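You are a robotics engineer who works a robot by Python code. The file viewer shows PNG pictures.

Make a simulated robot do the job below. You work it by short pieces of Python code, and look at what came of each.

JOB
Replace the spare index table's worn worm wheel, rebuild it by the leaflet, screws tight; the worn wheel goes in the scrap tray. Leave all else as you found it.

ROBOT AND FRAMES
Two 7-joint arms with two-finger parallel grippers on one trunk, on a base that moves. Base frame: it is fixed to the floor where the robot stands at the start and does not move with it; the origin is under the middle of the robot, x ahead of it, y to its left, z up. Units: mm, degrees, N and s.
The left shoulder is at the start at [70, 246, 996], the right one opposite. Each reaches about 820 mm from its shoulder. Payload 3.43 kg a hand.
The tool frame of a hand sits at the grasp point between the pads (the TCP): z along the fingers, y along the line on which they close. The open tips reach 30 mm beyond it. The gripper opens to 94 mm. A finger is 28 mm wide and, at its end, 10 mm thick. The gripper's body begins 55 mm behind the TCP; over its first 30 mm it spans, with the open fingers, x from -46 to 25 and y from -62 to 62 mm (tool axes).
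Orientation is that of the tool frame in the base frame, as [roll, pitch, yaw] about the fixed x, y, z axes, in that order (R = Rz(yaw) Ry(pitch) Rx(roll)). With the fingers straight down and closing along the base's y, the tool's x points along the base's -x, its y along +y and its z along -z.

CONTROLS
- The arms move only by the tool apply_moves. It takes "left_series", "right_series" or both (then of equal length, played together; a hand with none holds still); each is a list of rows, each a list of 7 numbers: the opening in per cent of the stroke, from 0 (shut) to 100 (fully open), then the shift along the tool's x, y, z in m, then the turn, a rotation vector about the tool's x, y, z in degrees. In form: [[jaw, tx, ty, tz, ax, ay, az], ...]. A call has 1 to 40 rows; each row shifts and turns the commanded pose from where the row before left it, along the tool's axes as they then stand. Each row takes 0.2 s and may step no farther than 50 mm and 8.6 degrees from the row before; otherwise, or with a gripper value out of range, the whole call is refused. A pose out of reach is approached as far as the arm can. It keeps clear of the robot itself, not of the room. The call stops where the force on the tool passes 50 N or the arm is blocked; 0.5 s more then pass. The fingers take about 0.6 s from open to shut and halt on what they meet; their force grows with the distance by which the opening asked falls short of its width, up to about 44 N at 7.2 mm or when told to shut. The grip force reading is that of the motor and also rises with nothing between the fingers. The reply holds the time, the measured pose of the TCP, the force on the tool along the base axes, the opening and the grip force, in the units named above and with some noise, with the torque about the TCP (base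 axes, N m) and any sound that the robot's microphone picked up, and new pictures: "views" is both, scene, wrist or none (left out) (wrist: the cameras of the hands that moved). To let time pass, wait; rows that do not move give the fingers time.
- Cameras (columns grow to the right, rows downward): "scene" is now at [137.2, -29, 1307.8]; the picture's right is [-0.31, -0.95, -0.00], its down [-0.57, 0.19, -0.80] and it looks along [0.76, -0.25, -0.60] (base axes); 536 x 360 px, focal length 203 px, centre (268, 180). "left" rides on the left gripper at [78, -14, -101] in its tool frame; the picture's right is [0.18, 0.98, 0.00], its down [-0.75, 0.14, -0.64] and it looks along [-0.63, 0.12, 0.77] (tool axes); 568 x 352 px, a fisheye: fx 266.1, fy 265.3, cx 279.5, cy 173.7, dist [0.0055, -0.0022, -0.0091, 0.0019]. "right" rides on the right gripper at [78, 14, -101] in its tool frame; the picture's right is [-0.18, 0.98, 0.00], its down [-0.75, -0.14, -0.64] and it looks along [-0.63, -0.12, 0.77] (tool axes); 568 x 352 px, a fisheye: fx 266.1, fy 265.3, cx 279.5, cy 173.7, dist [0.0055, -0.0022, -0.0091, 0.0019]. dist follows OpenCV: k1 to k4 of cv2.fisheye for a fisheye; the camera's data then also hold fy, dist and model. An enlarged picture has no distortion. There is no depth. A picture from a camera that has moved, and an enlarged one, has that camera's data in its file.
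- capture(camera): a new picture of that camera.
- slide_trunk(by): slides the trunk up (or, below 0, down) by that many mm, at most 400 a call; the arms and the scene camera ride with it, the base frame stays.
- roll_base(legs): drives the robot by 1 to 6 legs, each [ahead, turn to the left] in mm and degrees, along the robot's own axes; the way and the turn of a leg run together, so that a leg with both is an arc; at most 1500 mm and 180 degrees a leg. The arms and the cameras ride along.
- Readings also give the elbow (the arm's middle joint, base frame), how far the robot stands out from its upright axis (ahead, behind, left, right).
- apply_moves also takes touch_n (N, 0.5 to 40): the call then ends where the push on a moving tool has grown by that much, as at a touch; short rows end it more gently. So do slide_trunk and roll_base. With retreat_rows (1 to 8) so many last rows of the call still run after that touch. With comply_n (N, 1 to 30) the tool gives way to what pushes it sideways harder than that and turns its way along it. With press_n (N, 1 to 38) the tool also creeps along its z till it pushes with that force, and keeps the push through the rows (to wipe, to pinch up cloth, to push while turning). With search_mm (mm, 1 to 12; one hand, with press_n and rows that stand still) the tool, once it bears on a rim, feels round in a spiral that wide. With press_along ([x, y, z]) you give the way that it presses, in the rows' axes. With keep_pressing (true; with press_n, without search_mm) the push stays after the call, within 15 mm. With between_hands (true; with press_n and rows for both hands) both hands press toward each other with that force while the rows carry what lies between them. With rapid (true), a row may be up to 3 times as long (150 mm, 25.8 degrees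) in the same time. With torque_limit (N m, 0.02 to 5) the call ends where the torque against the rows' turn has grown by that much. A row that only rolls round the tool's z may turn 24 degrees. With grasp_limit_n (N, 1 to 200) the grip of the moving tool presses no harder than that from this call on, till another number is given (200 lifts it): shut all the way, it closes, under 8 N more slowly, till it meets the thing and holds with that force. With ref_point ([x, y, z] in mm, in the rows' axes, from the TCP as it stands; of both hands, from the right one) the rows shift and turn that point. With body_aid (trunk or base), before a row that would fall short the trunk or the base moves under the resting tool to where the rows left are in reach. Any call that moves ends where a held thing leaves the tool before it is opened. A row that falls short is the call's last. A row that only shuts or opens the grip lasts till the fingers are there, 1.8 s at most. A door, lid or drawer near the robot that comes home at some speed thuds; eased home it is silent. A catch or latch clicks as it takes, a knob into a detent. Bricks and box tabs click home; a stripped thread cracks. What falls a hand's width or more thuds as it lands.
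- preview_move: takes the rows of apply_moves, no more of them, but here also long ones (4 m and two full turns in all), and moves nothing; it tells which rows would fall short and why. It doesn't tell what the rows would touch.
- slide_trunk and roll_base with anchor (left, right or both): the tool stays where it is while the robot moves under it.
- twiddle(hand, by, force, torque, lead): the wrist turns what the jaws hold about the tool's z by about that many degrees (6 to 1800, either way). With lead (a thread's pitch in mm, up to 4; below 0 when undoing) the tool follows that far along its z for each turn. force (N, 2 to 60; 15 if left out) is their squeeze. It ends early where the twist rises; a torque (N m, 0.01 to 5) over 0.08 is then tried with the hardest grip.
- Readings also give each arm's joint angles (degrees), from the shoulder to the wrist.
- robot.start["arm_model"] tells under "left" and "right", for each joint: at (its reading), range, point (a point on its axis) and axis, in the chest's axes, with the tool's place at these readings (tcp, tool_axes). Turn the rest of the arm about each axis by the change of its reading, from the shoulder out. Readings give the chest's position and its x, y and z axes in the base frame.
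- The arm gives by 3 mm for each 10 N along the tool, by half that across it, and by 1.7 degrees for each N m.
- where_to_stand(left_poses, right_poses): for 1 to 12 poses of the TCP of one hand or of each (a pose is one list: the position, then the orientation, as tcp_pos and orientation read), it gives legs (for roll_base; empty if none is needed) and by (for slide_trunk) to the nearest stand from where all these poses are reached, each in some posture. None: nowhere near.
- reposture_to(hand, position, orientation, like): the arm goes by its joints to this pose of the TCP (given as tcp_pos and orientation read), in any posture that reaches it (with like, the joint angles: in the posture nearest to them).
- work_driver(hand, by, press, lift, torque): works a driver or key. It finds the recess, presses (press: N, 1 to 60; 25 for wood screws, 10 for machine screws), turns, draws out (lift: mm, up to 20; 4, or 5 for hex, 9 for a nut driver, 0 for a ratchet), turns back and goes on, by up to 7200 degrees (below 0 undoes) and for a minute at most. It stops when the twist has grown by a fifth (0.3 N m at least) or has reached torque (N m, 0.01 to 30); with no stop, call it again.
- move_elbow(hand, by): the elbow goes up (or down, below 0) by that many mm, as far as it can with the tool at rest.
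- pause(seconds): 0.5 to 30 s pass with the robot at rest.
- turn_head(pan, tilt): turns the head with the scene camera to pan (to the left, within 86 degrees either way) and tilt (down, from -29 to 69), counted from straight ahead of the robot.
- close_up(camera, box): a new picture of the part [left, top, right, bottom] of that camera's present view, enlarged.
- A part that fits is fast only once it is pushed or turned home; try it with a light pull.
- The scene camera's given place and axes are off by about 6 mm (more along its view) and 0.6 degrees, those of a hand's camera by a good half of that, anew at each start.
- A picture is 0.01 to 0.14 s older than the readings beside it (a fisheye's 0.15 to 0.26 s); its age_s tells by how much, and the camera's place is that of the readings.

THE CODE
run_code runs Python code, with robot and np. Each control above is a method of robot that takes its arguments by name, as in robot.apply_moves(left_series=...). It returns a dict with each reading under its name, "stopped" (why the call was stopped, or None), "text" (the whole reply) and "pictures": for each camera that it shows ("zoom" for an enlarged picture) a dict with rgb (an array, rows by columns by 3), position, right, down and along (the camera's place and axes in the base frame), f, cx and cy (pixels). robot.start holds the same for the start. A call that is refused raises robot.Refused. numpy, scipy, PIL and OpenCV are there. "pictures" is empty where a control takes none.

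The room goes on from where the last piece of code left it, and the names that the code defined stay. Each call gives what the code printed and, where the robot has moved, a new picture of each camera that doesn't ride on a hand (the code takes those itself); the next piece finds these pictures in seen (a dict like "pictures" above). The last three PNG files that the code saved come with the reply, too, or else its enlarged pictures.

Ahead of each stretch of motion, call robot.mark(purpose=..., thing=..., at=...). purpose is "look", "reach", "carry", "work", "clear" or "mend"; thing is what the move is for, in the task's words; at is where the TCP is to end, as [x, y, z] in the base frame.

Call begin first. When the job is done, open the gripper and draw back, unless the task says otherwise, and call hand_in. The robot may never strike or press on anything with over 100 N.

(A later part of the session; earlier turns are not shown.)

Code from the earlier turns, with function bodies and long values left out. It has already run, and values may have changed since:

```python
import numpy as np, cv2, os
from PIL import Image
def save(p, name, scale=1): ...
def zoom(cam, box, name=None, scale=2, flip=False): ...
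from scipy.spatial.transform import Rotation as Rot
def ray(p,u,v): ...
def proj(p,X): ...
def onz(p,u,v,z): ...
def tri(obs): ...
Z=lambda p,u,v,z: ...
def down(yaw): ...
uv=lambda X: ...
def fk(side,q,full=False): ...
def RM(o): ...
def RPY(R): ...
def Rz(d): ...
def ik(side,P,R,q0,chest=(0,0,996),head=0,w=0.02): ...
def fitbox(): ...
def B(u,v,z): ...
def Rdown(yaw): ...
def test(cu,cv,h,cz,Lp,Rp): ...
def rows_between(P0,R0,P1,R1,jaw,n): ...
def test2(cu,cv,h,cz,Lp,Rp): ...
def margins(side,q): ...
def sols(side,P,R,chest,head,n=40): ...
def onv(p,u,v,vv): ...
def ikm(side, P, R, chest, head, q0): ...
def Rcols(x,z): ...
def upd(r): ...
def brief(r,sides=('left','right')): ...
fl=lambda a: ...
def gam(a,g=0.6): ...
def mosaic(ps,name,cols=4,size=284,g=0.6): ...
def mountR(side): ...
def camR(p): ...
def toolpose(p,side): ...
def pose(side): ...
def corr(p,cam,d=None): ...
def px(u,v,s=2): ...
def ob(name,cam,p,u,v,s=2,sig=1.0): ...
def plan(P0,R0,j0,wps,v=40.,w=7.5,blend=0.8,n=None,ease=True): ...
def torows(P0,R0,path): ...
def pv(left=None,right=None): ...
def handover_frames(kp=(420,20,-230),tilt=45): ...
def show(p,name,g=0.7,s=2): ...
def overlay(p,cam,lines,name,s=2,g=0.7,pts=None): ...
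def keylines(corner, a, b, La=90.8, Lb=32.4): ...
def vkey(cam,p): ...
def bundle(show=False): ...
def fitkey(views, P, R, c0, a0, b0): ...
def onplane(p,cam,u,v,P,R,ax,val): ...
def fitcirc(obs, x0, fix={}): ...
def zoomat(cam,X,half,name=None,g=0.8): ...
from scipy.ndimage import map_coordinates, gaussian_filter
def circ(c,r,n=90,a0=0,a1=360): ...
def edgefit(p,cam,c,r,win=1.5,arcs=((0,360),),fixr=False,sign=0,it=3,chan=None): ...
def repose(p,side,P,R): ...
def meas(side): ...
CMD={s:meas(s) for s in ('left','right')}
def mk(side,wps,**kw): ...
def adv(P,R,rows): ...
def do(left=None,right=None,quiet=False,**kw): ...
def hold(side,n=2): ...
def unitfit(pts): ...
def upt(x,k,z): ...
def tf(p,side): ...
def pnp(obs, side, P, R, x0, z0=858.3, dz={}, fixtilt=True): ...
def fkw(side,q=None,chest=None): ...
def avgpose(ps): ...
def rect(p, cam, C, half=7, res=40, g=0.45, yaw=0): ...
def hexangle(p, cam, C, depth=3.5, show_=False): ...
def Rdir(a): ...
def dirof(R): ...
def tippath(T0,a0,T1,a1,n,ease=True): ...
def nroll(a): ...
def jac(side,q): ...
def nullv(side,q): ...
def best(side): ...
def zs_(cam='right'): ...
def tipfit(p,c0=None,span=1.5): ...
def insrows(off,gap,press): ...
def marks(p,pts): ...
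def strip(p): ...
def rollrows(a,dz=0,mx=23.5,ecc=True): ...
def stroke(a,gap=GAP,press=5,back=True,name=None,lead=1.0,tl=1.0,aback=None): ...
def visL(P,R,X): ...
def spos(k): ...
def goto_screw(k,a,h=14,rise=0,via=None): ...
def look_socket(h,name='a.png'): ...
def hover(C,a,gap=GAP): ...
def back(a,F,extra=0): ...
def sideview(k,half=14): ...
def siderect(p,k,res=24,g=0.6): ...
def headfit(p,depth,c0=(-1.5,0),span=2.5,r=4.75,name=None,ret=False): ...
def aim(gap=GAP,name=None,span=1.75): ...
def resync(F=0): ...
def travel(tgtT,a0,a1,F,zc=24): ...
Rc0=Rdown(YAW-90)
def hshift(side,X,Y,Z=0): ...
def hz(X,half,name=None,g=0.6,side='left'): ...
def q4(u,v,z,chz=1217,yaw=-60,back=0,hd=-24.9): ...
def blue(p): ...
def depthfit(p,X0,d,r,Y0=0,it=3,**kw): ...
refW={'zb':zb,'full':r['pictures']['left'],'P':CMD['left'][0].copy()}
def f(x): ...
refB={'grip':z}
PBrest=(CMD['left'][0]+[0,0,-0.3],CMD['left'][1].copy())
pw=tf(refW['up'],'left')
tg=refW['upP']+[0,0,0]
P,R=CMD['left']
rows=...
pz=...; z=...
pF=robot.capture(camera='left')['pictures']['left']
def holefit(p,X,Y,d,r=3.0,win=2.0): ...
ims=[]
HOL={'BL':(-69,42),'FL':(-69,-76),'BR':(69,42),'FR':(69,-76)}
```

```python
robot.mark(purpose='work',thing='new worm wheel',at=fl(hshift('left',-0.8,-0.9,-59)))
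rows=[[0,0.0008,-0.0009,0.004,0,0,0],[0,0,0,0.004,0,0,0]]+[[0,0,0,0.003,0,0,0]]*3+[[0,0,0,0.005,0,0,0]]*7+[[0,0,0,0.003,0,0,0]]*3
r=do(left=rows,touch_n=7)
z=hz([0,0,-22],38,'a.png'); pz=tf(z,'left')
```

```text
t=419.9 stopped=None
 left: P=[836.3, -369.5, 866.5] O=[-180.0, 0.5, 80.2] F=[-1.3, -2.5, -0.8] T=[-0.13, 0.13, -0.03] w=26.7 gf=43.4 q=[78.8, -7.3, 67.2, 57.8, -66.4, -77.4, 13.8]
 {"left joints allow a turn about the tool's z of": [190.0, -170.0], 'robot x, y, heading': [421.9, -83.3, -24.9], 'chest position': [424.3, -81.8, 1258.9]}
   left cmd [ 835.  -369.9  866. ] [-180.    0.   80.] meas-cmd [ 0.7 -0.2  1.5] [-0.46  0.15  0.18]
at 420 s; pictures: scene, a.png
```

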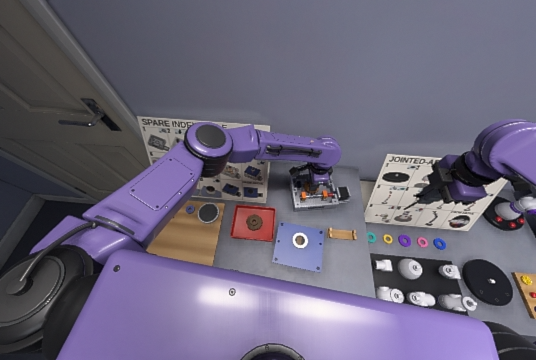

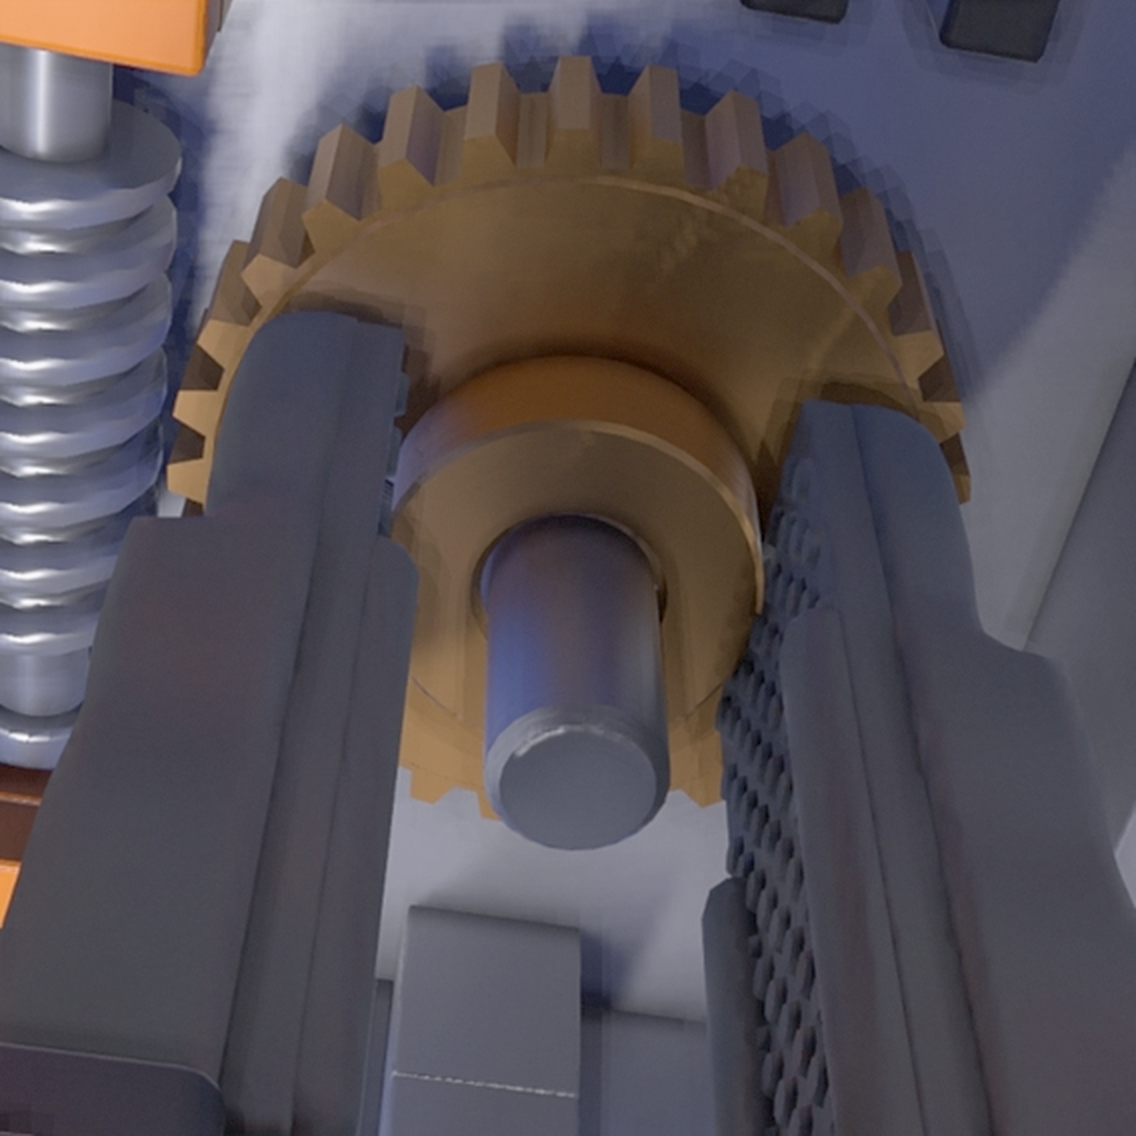

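```python
def spdist(p,dh=22):
    p=tf(p,'left')
    hub=edgefit(p,'left',[0.8,0,-dh],13.5,win=2.5,arcs=((130,230),),sign=0,it=5,fixr=True)[0]
    sp=edgefit(p,'left',[0.8,0,-dh+24],6,win=2.5,arcs=((-70,70),),sign=0,it=5,fixr=True)[0]
    return hub.round(2),sp.round(2),round((sp[0]-hub[0])/0.79,2)
print('worn',spdist(refW['grip']),'now',spdist(z))
r=do(left=hold('left',4),press_n=25)
z=hz([0,0,-22],38,'a.png'); print(spdist(z)); print(r['text'][-400:])
```

```text
worn (array([  0.88,  -0.25, -22.  ]), array([ 0.19, -0.05,  2.  ]), np.float64(-0.87)) now (array([  0.1 ,   0.47, -22.  ]), array([ 4.98, -1.23,  2.  ]), np.float64(6.18))
t=421.2 stopped=None
 left: P=[835.2, -369.4, 866.5] O=[179.7, 0.5, 80.4] F=[-0.7, 1.4, 20.7] T=[0.0, 0.05, 0.07] w=26.8 gf=43.3 q=[78.6, -7.8, 66.8, 56.9, -66.4, -77.0, 13.5]
 {"left joints allow a turn about the tool's z of": [180.0, -170.0], 'robot x, y, heading': [421.9, -83.3, -24.9], 'chest position': [423.2, -78.7, 1260.1]}{'left_mean force': [-0.27, -0.14, 15.39], 'right_mean force': [-0.02, 0.04, -0.08]}
   left cmd [ 835.3 -369.7  866.9] [179.7   0.5  80.4] meas-cmd [0. 0. 0.] [0. 0. 0.] (reset)
(array([  0.19,   0.45, -22.  ]), array([-0.45,  0.11,  2.  ]), np.float64(-0.81))
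-109.6, -19.3]
right_elbow: [305.0, -614.7, 1267.7]
left joints allow a turn about the tool's z of: [180.0, -170.0]
trunk travel left (down, up): [-838.0, 2.0]
robot x, y, heading: [421.9, -83.3, -24.9]
stands out: [547.0, 272.0, 309.0, 602.0]
chest position: [423.2, -78.7, 1260.1]
chest axes: [[0.908, -0.4189, 0.0022], [0.4189, 0.908, -0.0004], [-0.0019, 0.0013, 1.0]]
head pan, tilt: [10.1, 62.1]
at 421 s; pictures: scene, a.png
```

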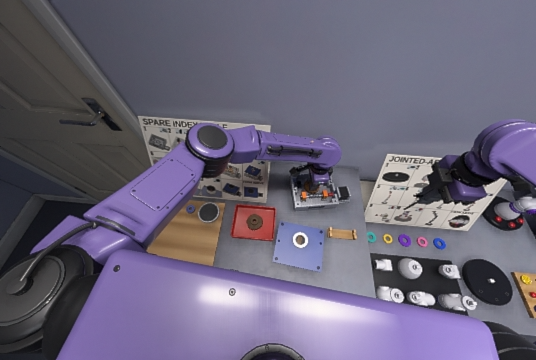

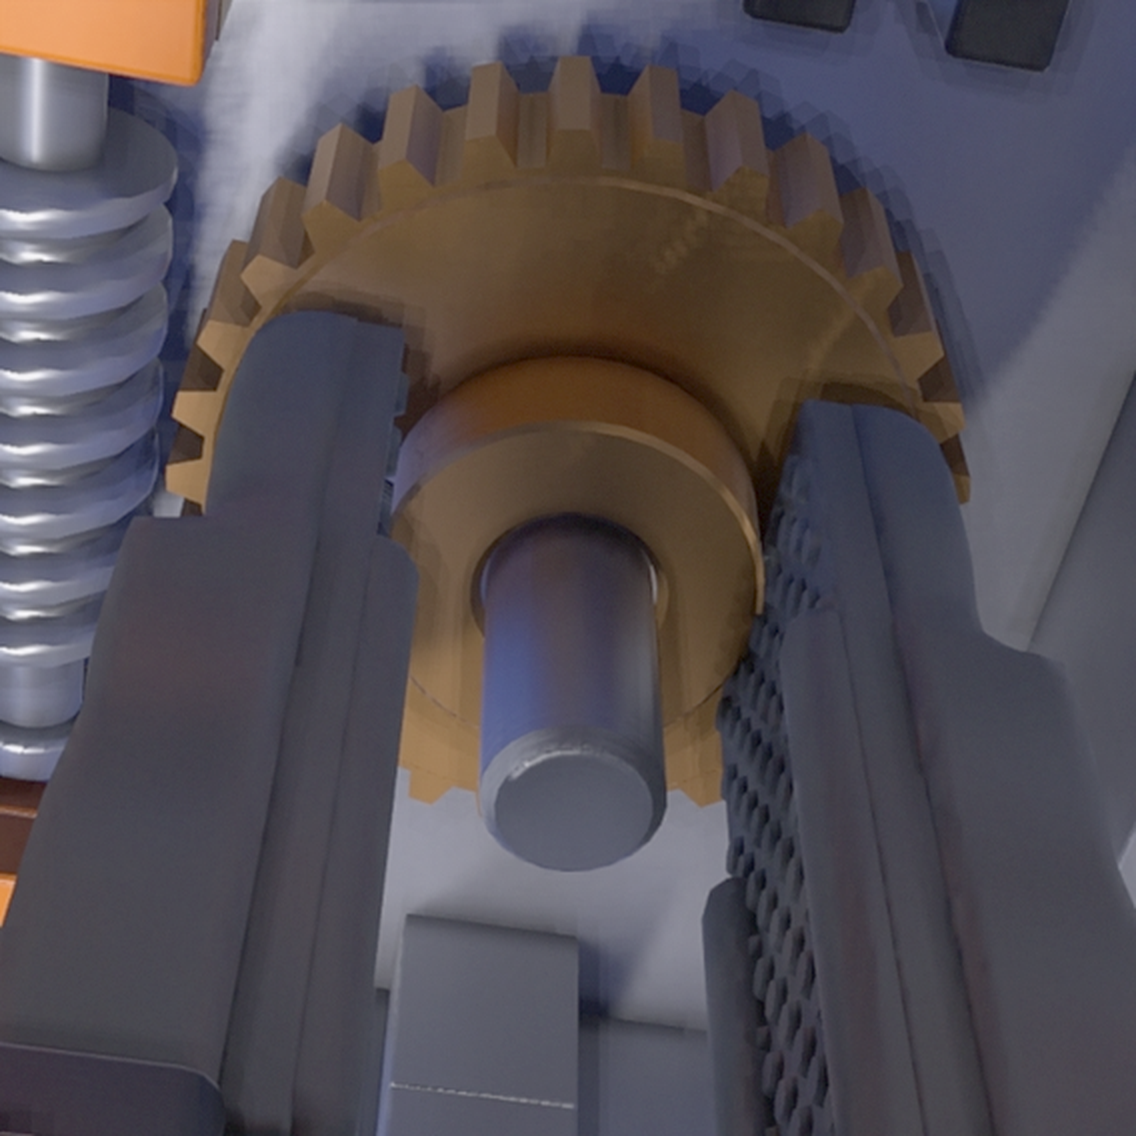

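```python
def rd(side='left',n=6):
    rs=[robot.capture(camera='scene') for i in range(n)]
    if side+'_ft_force' not in rs[0]: return rs[0].keys()
    return np.mean([x[side+'_ft_force'] for x in rs],0).round(2),np.mean([x[side+'_tcp_pos'] for x in rs],0).round(2)
print(rd())
```

```text
dict_keys(['stopped', 'text', 'taken', 'pictures'])
at 421 s; pictures: none, as the robot has not moved
```

```python
r=upd(robot.pause(seconds=0.5)); brief(r,['left'])
```

```text
t=421.7 stopped=None
 left: P=[835.2, -369.4, 866.4] O=[179.7, 0.5, 80.4] F=[-0.1, 0.9, 20.4] T=[-0.05, 0.09, 0.03] w=26.7 gf=44.3 q=[78.6, -7.8, 66.8, 56.9, -66.4, -77.0, 13.5]
 {'robot x, y, heading': [421.9, -83.3, -24.9], 'chest position': [423.3, -78.7, 1260.1]}{'left_mean force': [-0.06, 1.09, 20.92], 'right_mean force': [-0.24, -0.17, -0.15]}
at 422 s; pictures: scene
```

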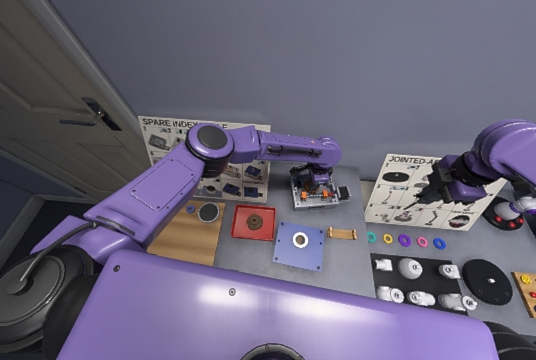

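```python
r=do(left=[[0,0,0,-0.003,0,0,0]]+hold('left',2))
z=hz([0,0,-22],38); print(spdist(z))
```

```text
t=422.3 stopped=None
 left: P=[835.2, -369.4, 866.4] O=[179.7, 0.6, 80.3] F=[-0.7, -0.1, 12.7] T=[0.02, 0.04, 0.03] w=26.7 gf=43.3 q=[78.7, -7.7, 66.7, 57.3, -66.3, -76.9, 13.6]
 {"left joints allow a turn about the tool's z of": [180.0, -170.0], 'robot x, y, heading': [421.9, -83.3, -24.9], 'chest position': [425.0, -80.4, 1260.2]}{'left_mean force': [-0.5, 1.04, 13.7], 'right_mean force': [-0.11, -0.34, 0.04]}
   left cmd [ 835.3 -369.7  869.9] [179.7   0.5  80.4] meas-cmd [-0.  -0.  -3.1] [-0.04  0.01 -0.1 ] 
(array([  0.98,  -0.05, -22.  ]), array([0.12, 0.2 , 2.  ]), np.float64(-1.1))
at 422 s; pictures: scene, 881_zoom.png
```

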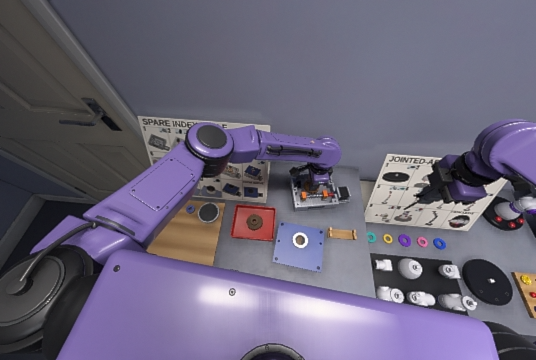

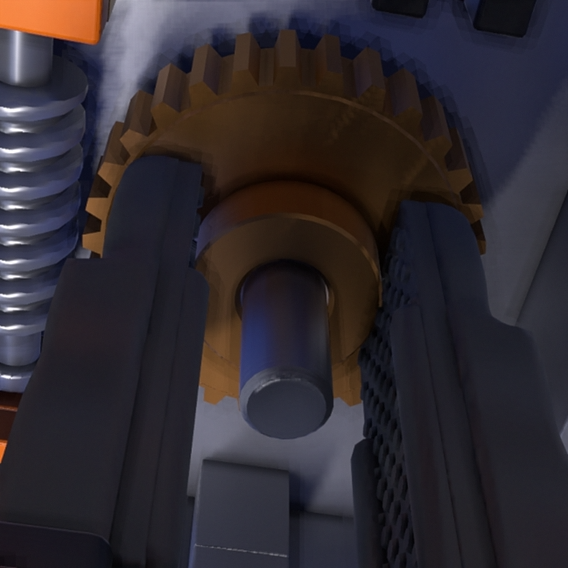

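```python
r=do(left=[[0,0,0,-0.0042,0,0,0]]*2+hold('left',2))
z=hz([0,0,-22],38,'a.png'); print(spdist(z))
```

```text
t=423.2 stopped=None
 left: P=[834.4, -368.9, 868.2] O=[179.9, 0.4, 80.2] F=[-1.1, -1.6, -5.3] T=[-0.06, 0.05, 0.0] w=26.7 gf=44.0 q=[79.3, -7.4, 66.6, 58.0, -65.8, -77.1, 13.9]
 {"left joints allow a turn about the tool's z of": [190.0, -170.0], 'robot x, y, heading': [421.9, -83.3, -24.9], 'chest position': [426.0, -82.5, 1258.6]}{'left_mean force': [-1.28, -1.36, -3.78], 'right_mean force': [-0.11, -0.37, -0.27]}
   left cmd [ 835.2 -369.6  878.3] [179.7   0.5  80.4] meas-cmd [-0.3  0.3 -9.8] [ 0.18  0.22 -0.17] 
(array([  0.52,   0.61, -22.  ]), array([-0.9 ,  0.14,  2.  ]), np.float64(-1.79))
at 423 s; pictures: scene, a.png
```

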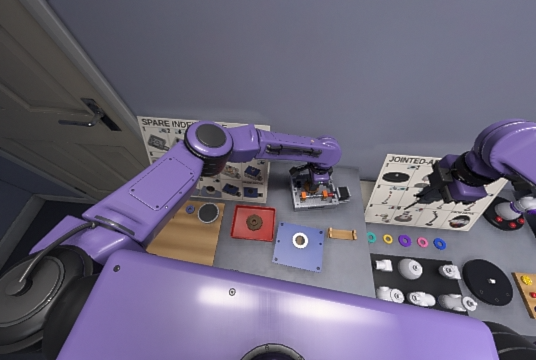

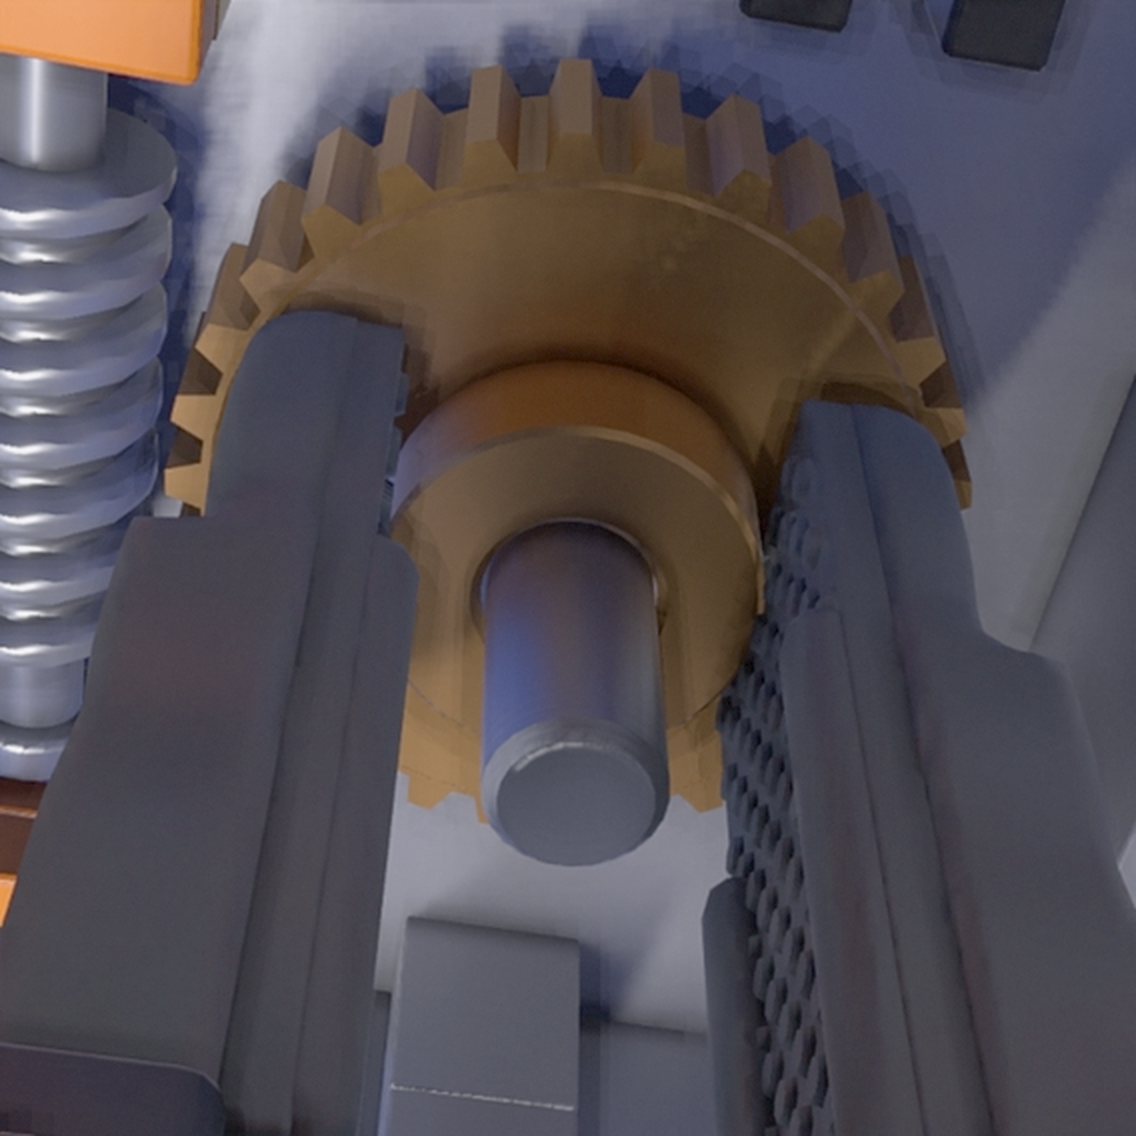

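```python
r=upd(robot.pause(seconds=0.6)); brief(r,['left'])
z2=hz([0,0,-22],38,'a.png')
```

```text
t=423.8 stopped=None
 left: P=[834.5, -369.0, 868.4] O=[179.9, 0.5, 80.3] F=[-0.3, -1.8, -4.3] T=[-0.04, 0.05, 0.01] w=26.7 gf=44.2 q=[79.3, -7.4, 66.6, 58.0, -65.8, -77.0, 13.8]
 {'robot x, y, heading': [421.9, -83.3, -24.9], 'chest position': [426.0, -82.5, 1258.7]}{'left_mean force': [-1.18, -1.69, -4.55], 'right_mean force': [-0.1, 0.37, 0.04]}
at 424 s; pictures: scene, a.png
```

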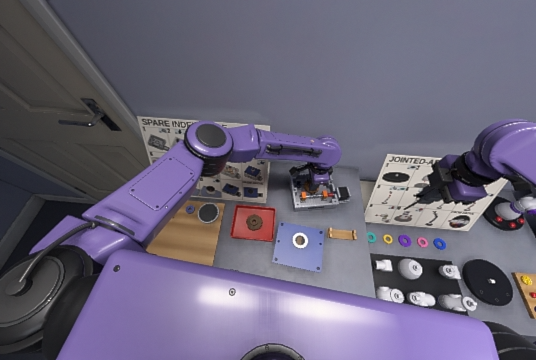

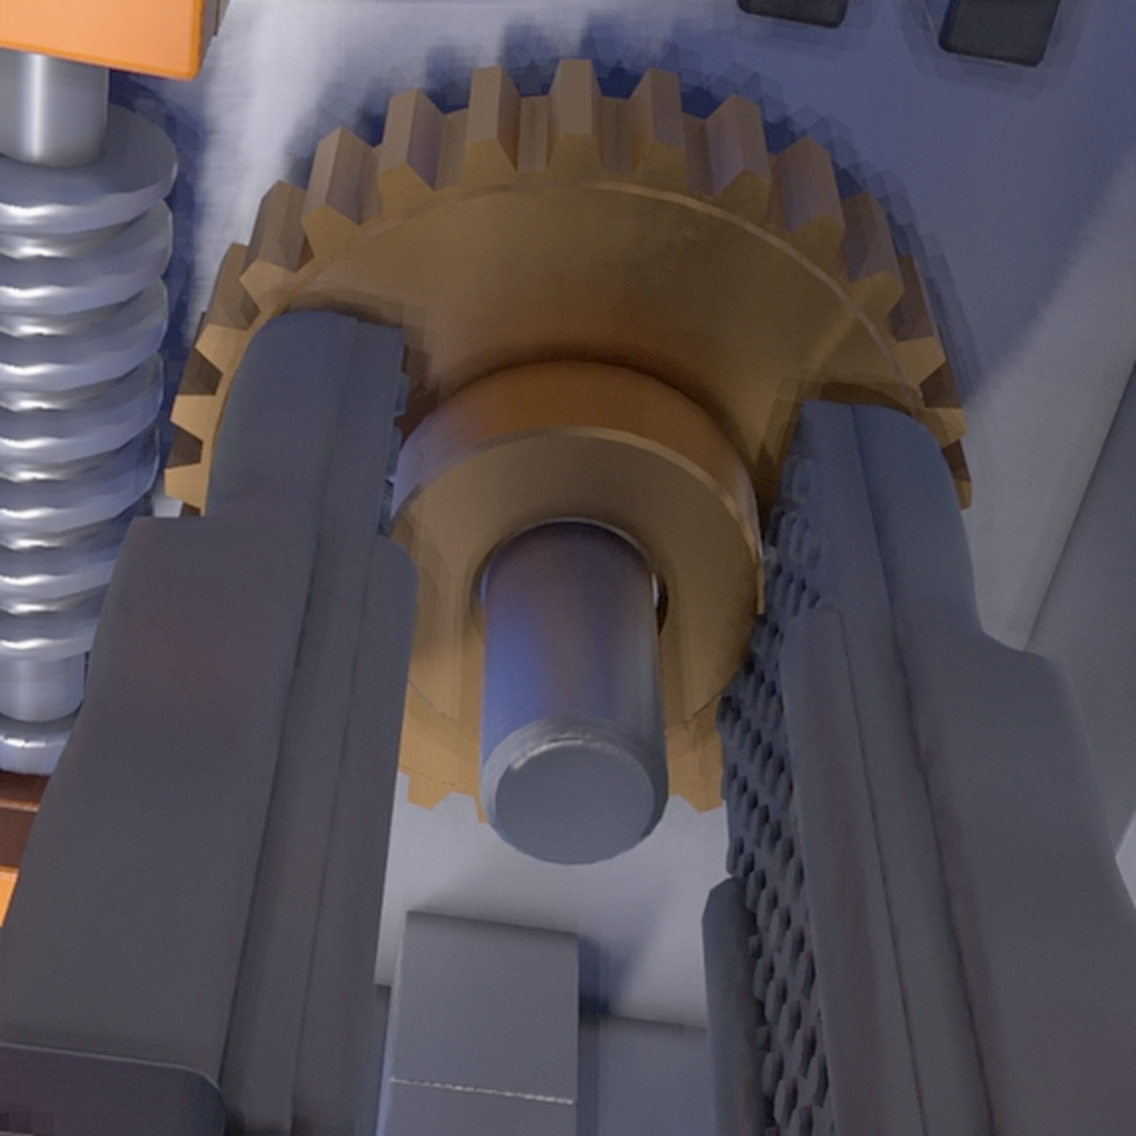

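```python
def teeth(p,c,name=None):
    im=rect(tf(p,'left'),'left',c,half=42,res=6.5,g=0.7)
    for a in range(0,360,12):
        t=np.radians(a); f=lambda r:(int(273-r*6.5*np.sin(t)),int(273-r*6.5*np.cos(t)))
        cv2.line(im,f(30.5),f(34),(0,255,0),1,cv2.LINE_AA)
    return im
Image.fromarray(np.hstack([teeth(refW['grip'],[1.3,-0.2,-32.5]),teeth(z2,[0.8,-0.1,-31.7])])).save('a.png')
Image.fromarray(rect(tf(refB['up'],'left'),'left',[-0.3,-0.2,-73],half=52,res=10,g=0.7)).save('b.png')
```

```text
at 424 s; pictures: a.png, b.png
```

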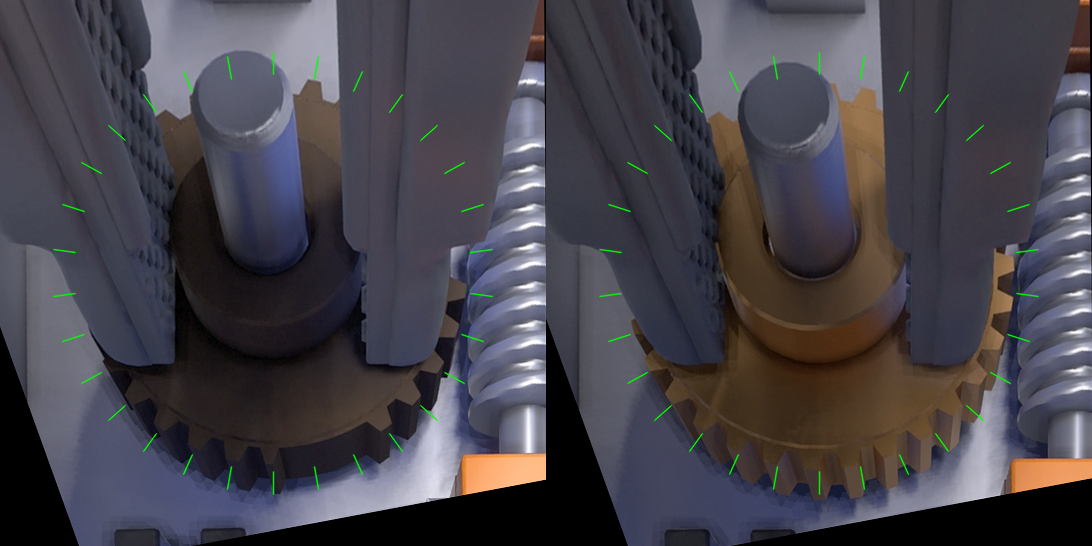

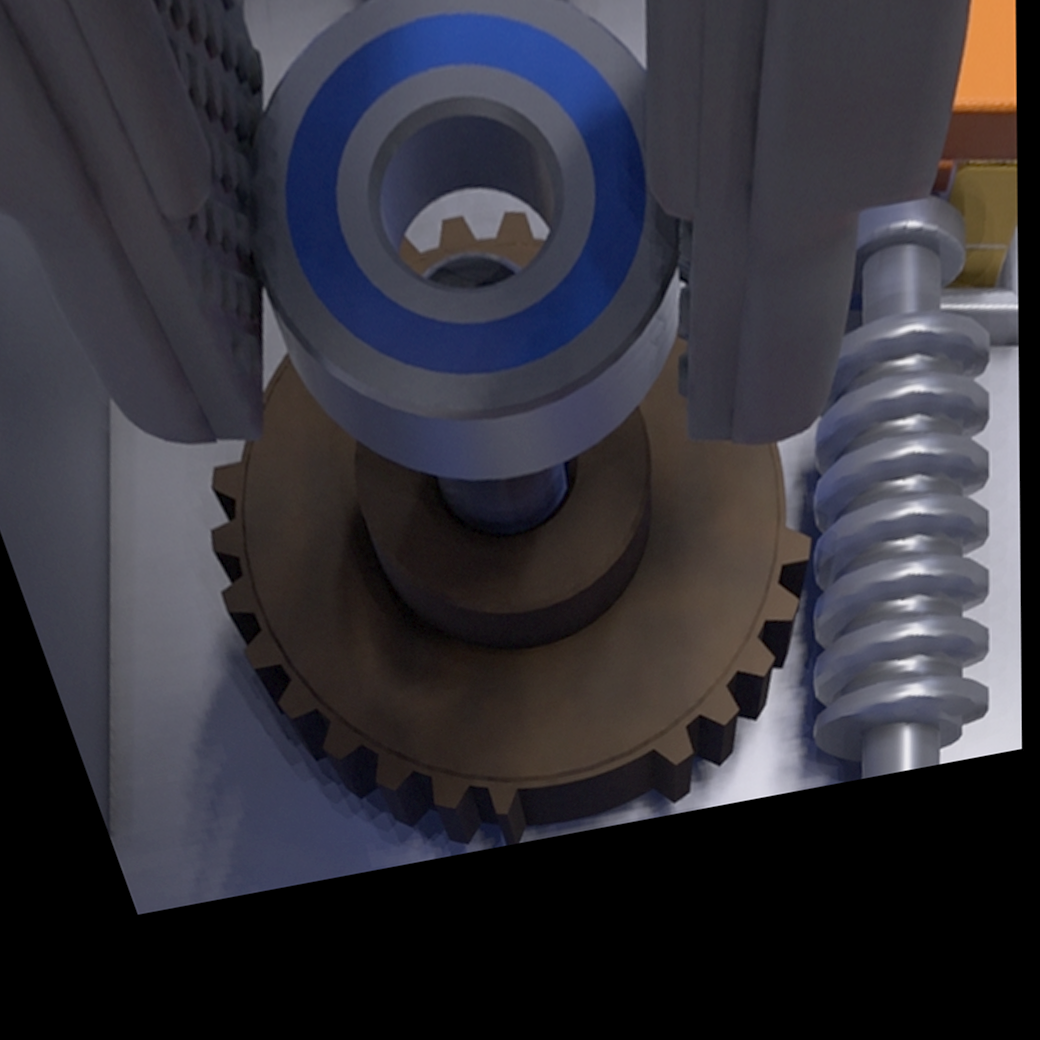

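```python
Pm,Rm=meas('left'); CMD['left']=(Pm+[0.25,0.35,1.9],Rm)
robot.mark(purpose='work',thing='new worm wheel',at=fl(np.r_[Pm[:2],867]))
P,R=CMD['left']; Rn=Rot.from_rotvec(np.radians([0.35,-0.1,0])).as_matrix()@R
piv=np.array([-0.8,0,34.]); Pn=P+R@piv-Rn@piv+[-0.25,-0.35,0]
rows=mk('left',[(Pn+[0,0,51],Rn,0,9)],blend=0.5)
r=do(left=rows)
rows=[[0,0,0,0.003,0,0,0]]*3+[[0,0,0,0.005,0,0,0]]*8+[[0,0,0,0.003,0,0,0]]
r=do(left=rows,touch_n=8)
if not r['stopped'] or meas('left')[0][2]<872:
    r=do(left=hold('left',6),press_n=37)
z3=hz([0,0,-22],38,'a.png'); print(spdist(z3))
```

```text
t=425.6 stopped=None
 left: P=[836.0, -370.2, 918.8] O=[180.0, -0.1, 80.2] F=[-0.6, -0.5, -3.7] T=[-0.03, 0.0, 0.01] w=26.7 gf=44.0 q=[85.4, -5.3, 68.8, 63.8, -61.4, -82.3, 17.7]
 {"left joints allow a turn about the tool's z of": [190.0, -170.0], 'robot x, y, heading': [421.9, -83.3, -24.9], 'chest position': [426.1, -82.2, 1258.3]}
   left cmd [ 834.9 -369.5  921.6] [179.9   0.1  80.2] meas-cmd [ 2.  -1.  -2.9] [ 0.25  0.01 -0.02] 
t=428.5 stopped=None
 left: P=[835.6, -371.6, 868.1] O=[-179.9, 0.0, 80.2] F=[0.0, 0.3, -3.2] T=[0.0, 0.01, -0.02] w=26.7 gf=44.1 q=[78.6, -8.3, 67.0, 56.5, -65.8, -78.2, 13.8]
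 {"left joints allow a turn about the tool's z of": [190.0, -170.0], 'robot x, y, heading': [421.9, -83.3, -24.9], 'chest position': [425.9, -82.2, 1258.3]}
   left cmd [ 835.  -369.6  869.6] [179.9   0.1  80.2] meas-cmd [ 0.7 -2.2 -1.9] [ 0.2   0.09 -0.04] 
t=429.9 stopped=None
 left: P=[835.4, -370.8, 865.3] O=[179.8, 0.0, 80.4] F=[-0.2, 1.6, 32.5] T=[0.19, 0.22, -0.01] w=26.4 gf=43.3 q=[78.1, -9.0, 66.7, 54.7, -65.5, -77.7, 12.6]
 {"left joints allow a turn about the tool's z of": [180.0, -170.0], 'robot x, y, heading': [421.9, -83.3, -24.9], 'chest position': [421.3, -79.5, 1259.2]}{'left_mean force': [-0.22, 0.74, 20.5], 'right_mean force': [-0.06, 0.1, -0.4]}
   left cmd [ 835.6 -370.8  864.6] [179.8  -0.   80.3] meas-cmd [0. 0. 0.] [0. 0. 0.] (reset)
(array([  1.25,   0.74, -22.  ]), array([ 1.44, -0.24,  2.  ]), np.float64(0.25))
at 430 s; pictures: scene, a.png
```

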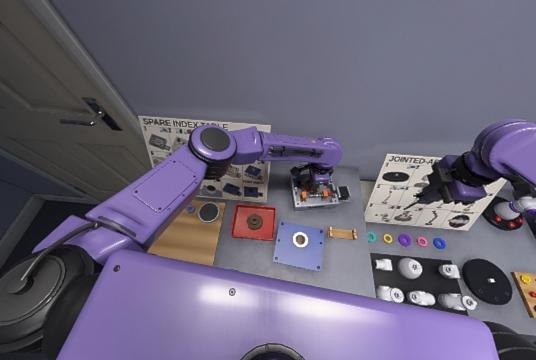

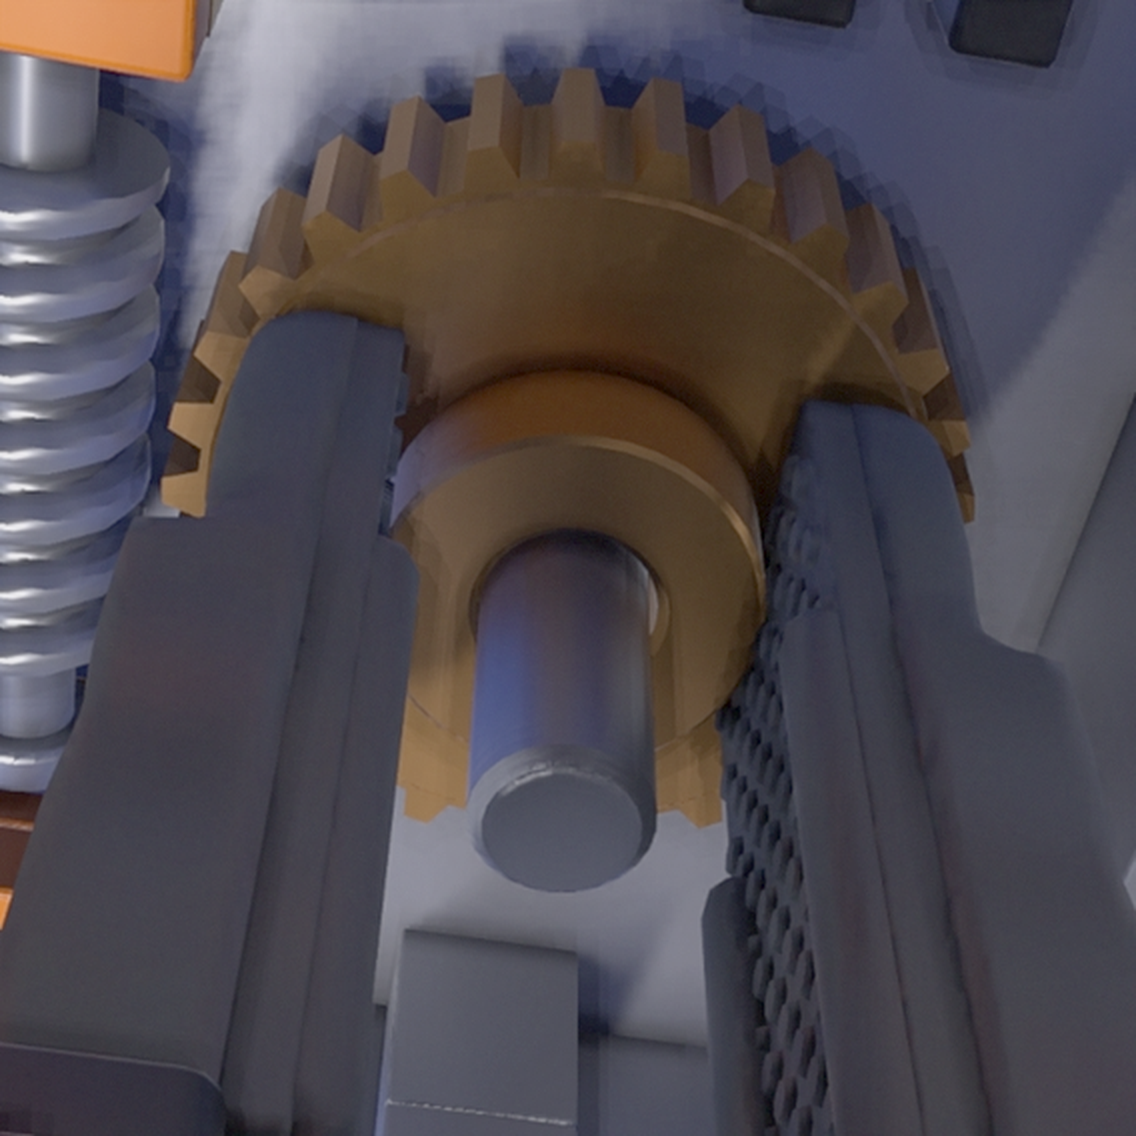

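```python
def track(a,b,box,sr=25):
    g=lambda p:gaussian_filter(np.log(p['rgb'].astype(np.float32).mean(2)+8),1.0)
    A,Bq=g(a),g(b); x0,y0,x1,y1=[int(v/2) for v in box]
    gr=lambda I:np.dstack(np.gradient(I)).astype(np.float32)
    T=gr(A)[y0:y1,x0:x1]; X0,Y0=max(0,x0-sr),max(0,y0-sr); S=gr(Bq)[Y0:y1+sr,X0:x1+sr]
    m=cv2.matchTemplate(S,T,cv2.TM_CCOEFF_NORMED); j,i=np.unravel_index(m.argmax(),m.shape)
    sub=lambda l,c,r:0.5*(l-r)/(l-2*c+r)
    try: di=sub(*m[j,i-1:i+2]); dj=sub(*m[j-1:j+2,i])
    except: di=dj=0
    return np.round(2*np.array([X0+i+di-x0,Y0+j+dj-y0]),1)
def rel(z): return 'spindle',track(z3,z,(460,740,670,900)),'wheel',track(z3,z,(470,60,700,200)),'pillar',track(z3,z,(380,900,600,1125))
r=do(left=[[0,0,0,-0.0045,0,0,0]]*3+hold('left',1),quiet=True)
r=upd(robot.pause(seconds=0.5)); F=r['left_mean force']; print(F,rel(hz([0,0,-22],38)))
d=(F[2]+3.3)/2.3
for i in range(3):
    r=do(left=[[0,0,0,-(d if i==0 else 0.8)/1000,0,0,0]],quiet=True)
    r=upd(robot.pause(seconds=0.5)); F=r['left_mean force']; z=hz([0,0,-22],38); print(F,r['left_torque'],rel(z))
    if i and F[2]>Fp-0.7: break
    Fp=F[2]
```

```text
[-1.07, -1.02, 3.24] ('spindle', array([-0.4, -0.6]), 'wheel', array([0.2, 0. ]), 'pillar', array([-0.1,  0.1]))
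[-1.44, -0.93, -2.63] [-0.03, 0.05, -0.03] ('spindle', array([ 2.2, -1.2]), 'wheel', array([0.2, 0. ]), 'pillar', array([0.5, 5.3]))
[-1.16, -0.19, -4.1] [0.02, 0.04, 0.02] ('spindle', array([ 17.9, -10.7]), 'wheel', array([0.2, 0. ]), 'pillar', array([-0.4, -1.8]))
[-1.03, 0.25, -3.67] [-0.02, 0.01, 0.02] ('spindle', array([ 19.1, -15.8]), 'wheel', array([ 0.3, -0. ]), 'pillar', array([-0.6, -9.6]))
at 434 s; pictures: scene, 911_zoom.png, 916_zoom.png, 921_zoom.png
```

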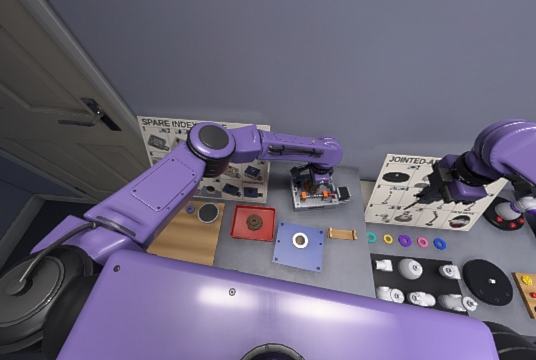

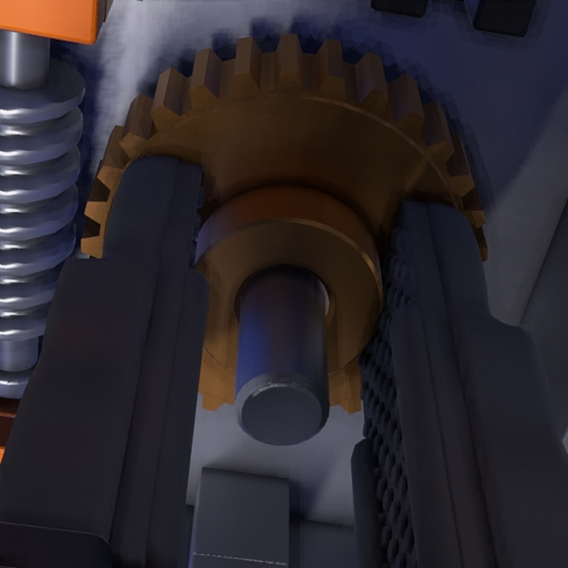

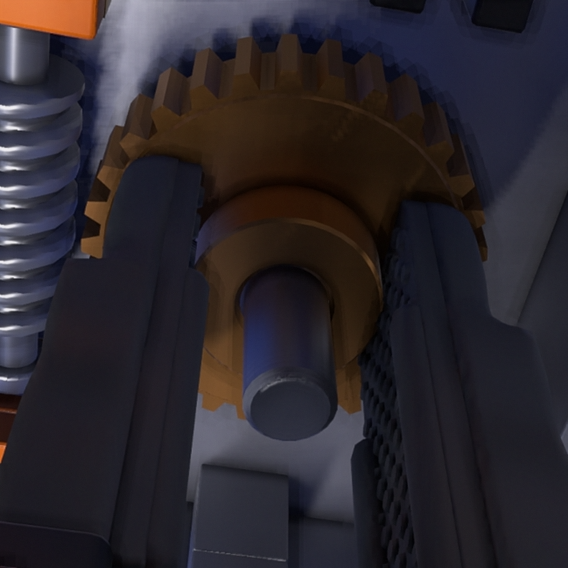

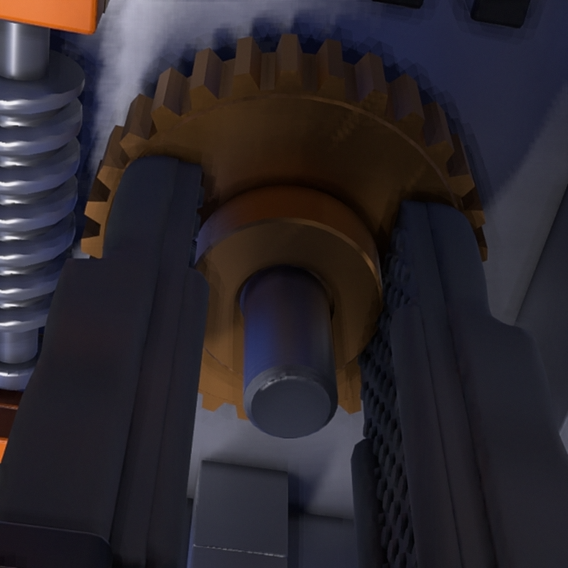

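```python
r=do(left=[[0,0,-0.0009,0.0005,0,0,0],[0,0,0,0.003,0,0,0],[0,0,0,0.004,0,0,0]]+hold('left',2))
z=hz([0,0,-22],38,'a.png'); print(rel(z))
```

```text
t=435.4 stopped=None
 left: P=[836.0, -370.9, 865.8] O=[179.9, 0.0, 80.2] F=[0.2, 2.4, 11.5] T=[0.07, 0.1, -0.01] w=26.8 gf=44.0 q=[78.9, -8.7, 65.8, 56.0, -65.0, -77.2, 13.1]
 {"left joints allow a turn about the tool's z of": [180.0, -170.0], 'robot x, y, heading': [421.9, -83.3, -24.9], 'chest position': [425.9, -79.7, 1259.6]}{'left_mean force': [0.52, 1.46, 10.58], 'right_mean force': [0.12, 0.14, -0.59]}
   left cmd [ 834.6 -370.6  875.1] [179.8  -0.   80.3] meas-cmd [ 0.7  0.3 -9.1] [ 0.06  0.09 -0.15] 
('spindle', array([3.9, 4.1]), 'wheel', array([0.1, 0.1]), 'pillar', array([3.5, 6.5]))
at 435 s; pictures: scene, a.png
```

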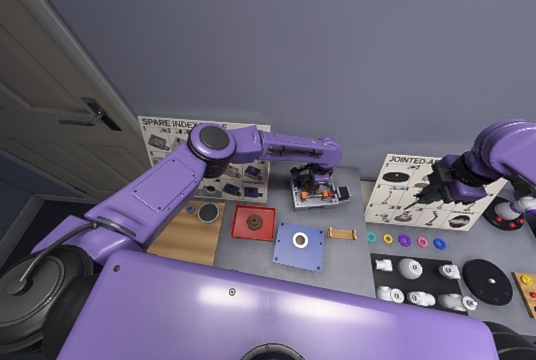

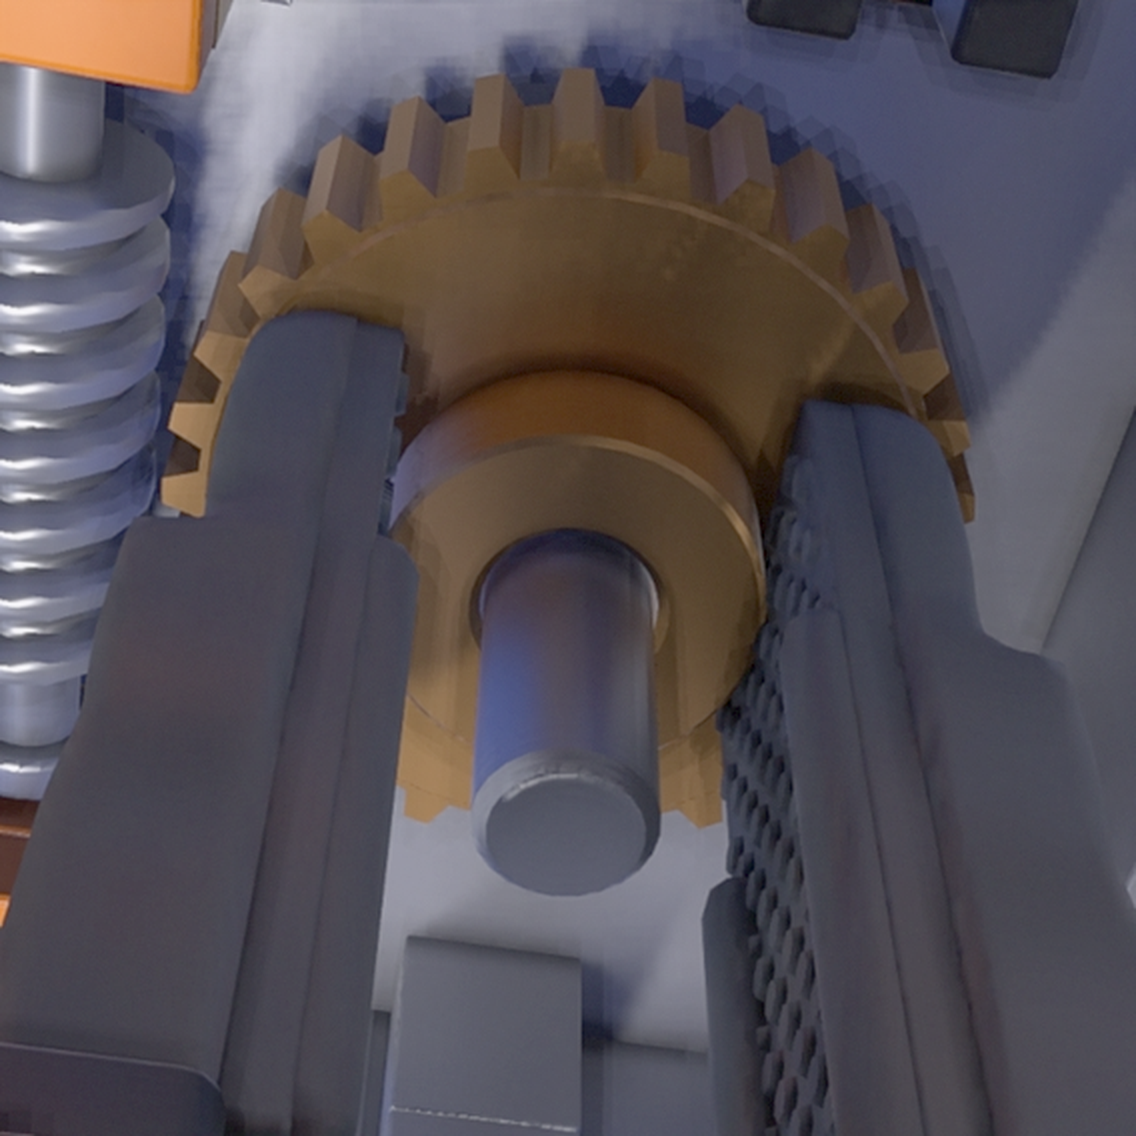

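```python
Pm,Rm=meas('left'); CMD['left']=(Pm+[-0.1,-0.3,-4.6],Rm); Pseat=Pm.copy()
robot.mark(purpose='clear',thing='new worm wheel',at=fl(Pm+[0,0,45]))
r=do(left=[[0,0,0,-0.0045,0,0,0],[46,0,0,0,0,0,0]],quiet=True)
tg=PBrest[0]+[0,0,16]
robot.mark(purpose='reach',thing='upper bearing',at=fl(PBrest[0]))
P,R=CMD['left']
rows=mk('left',[(P+[0,0,46],Rc0,46,18),(B(880,-20,920),Rc0,46,32),(B(800,110,908),Rc0,46,44),(B(783,350,882),Rc0,46,44),(tg+[0,0,8],Rc0,46,25),(tg,Rc0,46,12)],blend=0.8)
if pv(left=rows):
    r=do(left=rows)
    z=hz([0,0,-38],30,'a.png'); pb=tf(z,'left')
    c,rr_,e,n=edgefit(pb,'left',[0,0,-38],12.8,win=3.5,sign=-1,chan=blue(pb),it=6); print(c,rr_,e)
    zoom('scene',[285,155,365,215],'b.png')
```

```text
preview 18 rows: every row is in reach
t=440.1 stopped=None
 left: P=[866.1, 94.5, 853.0] O=[-180.0, 0.0, 80.2] F=[0.0, 0.0, -0.5] T=[0.04, 0.02, 0.0] w=42.8 gf=0.0 q=[100.7, 82.1, 37.5, 124.1, -97.7, -65.1, -7.9]
 {"left joints allow a turn about the tool's z of": [160.0, -180.0], 'robot x, y, heading': [421.9, -83.3, -24.9], 'chest position': [424.9, -81.5, 1256.3]}
   left cmd [867.7  93.8 856.1] [180.   0.  80.] meas-cmd [-2.1  0.6 -2.2] [0.09 0.01 0.19] 
[ -0.12   1.03 -38.  ] 12.970614037969094 0.0009881162231177854
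at 440 s; pictures: scene, a.png, b.png
```

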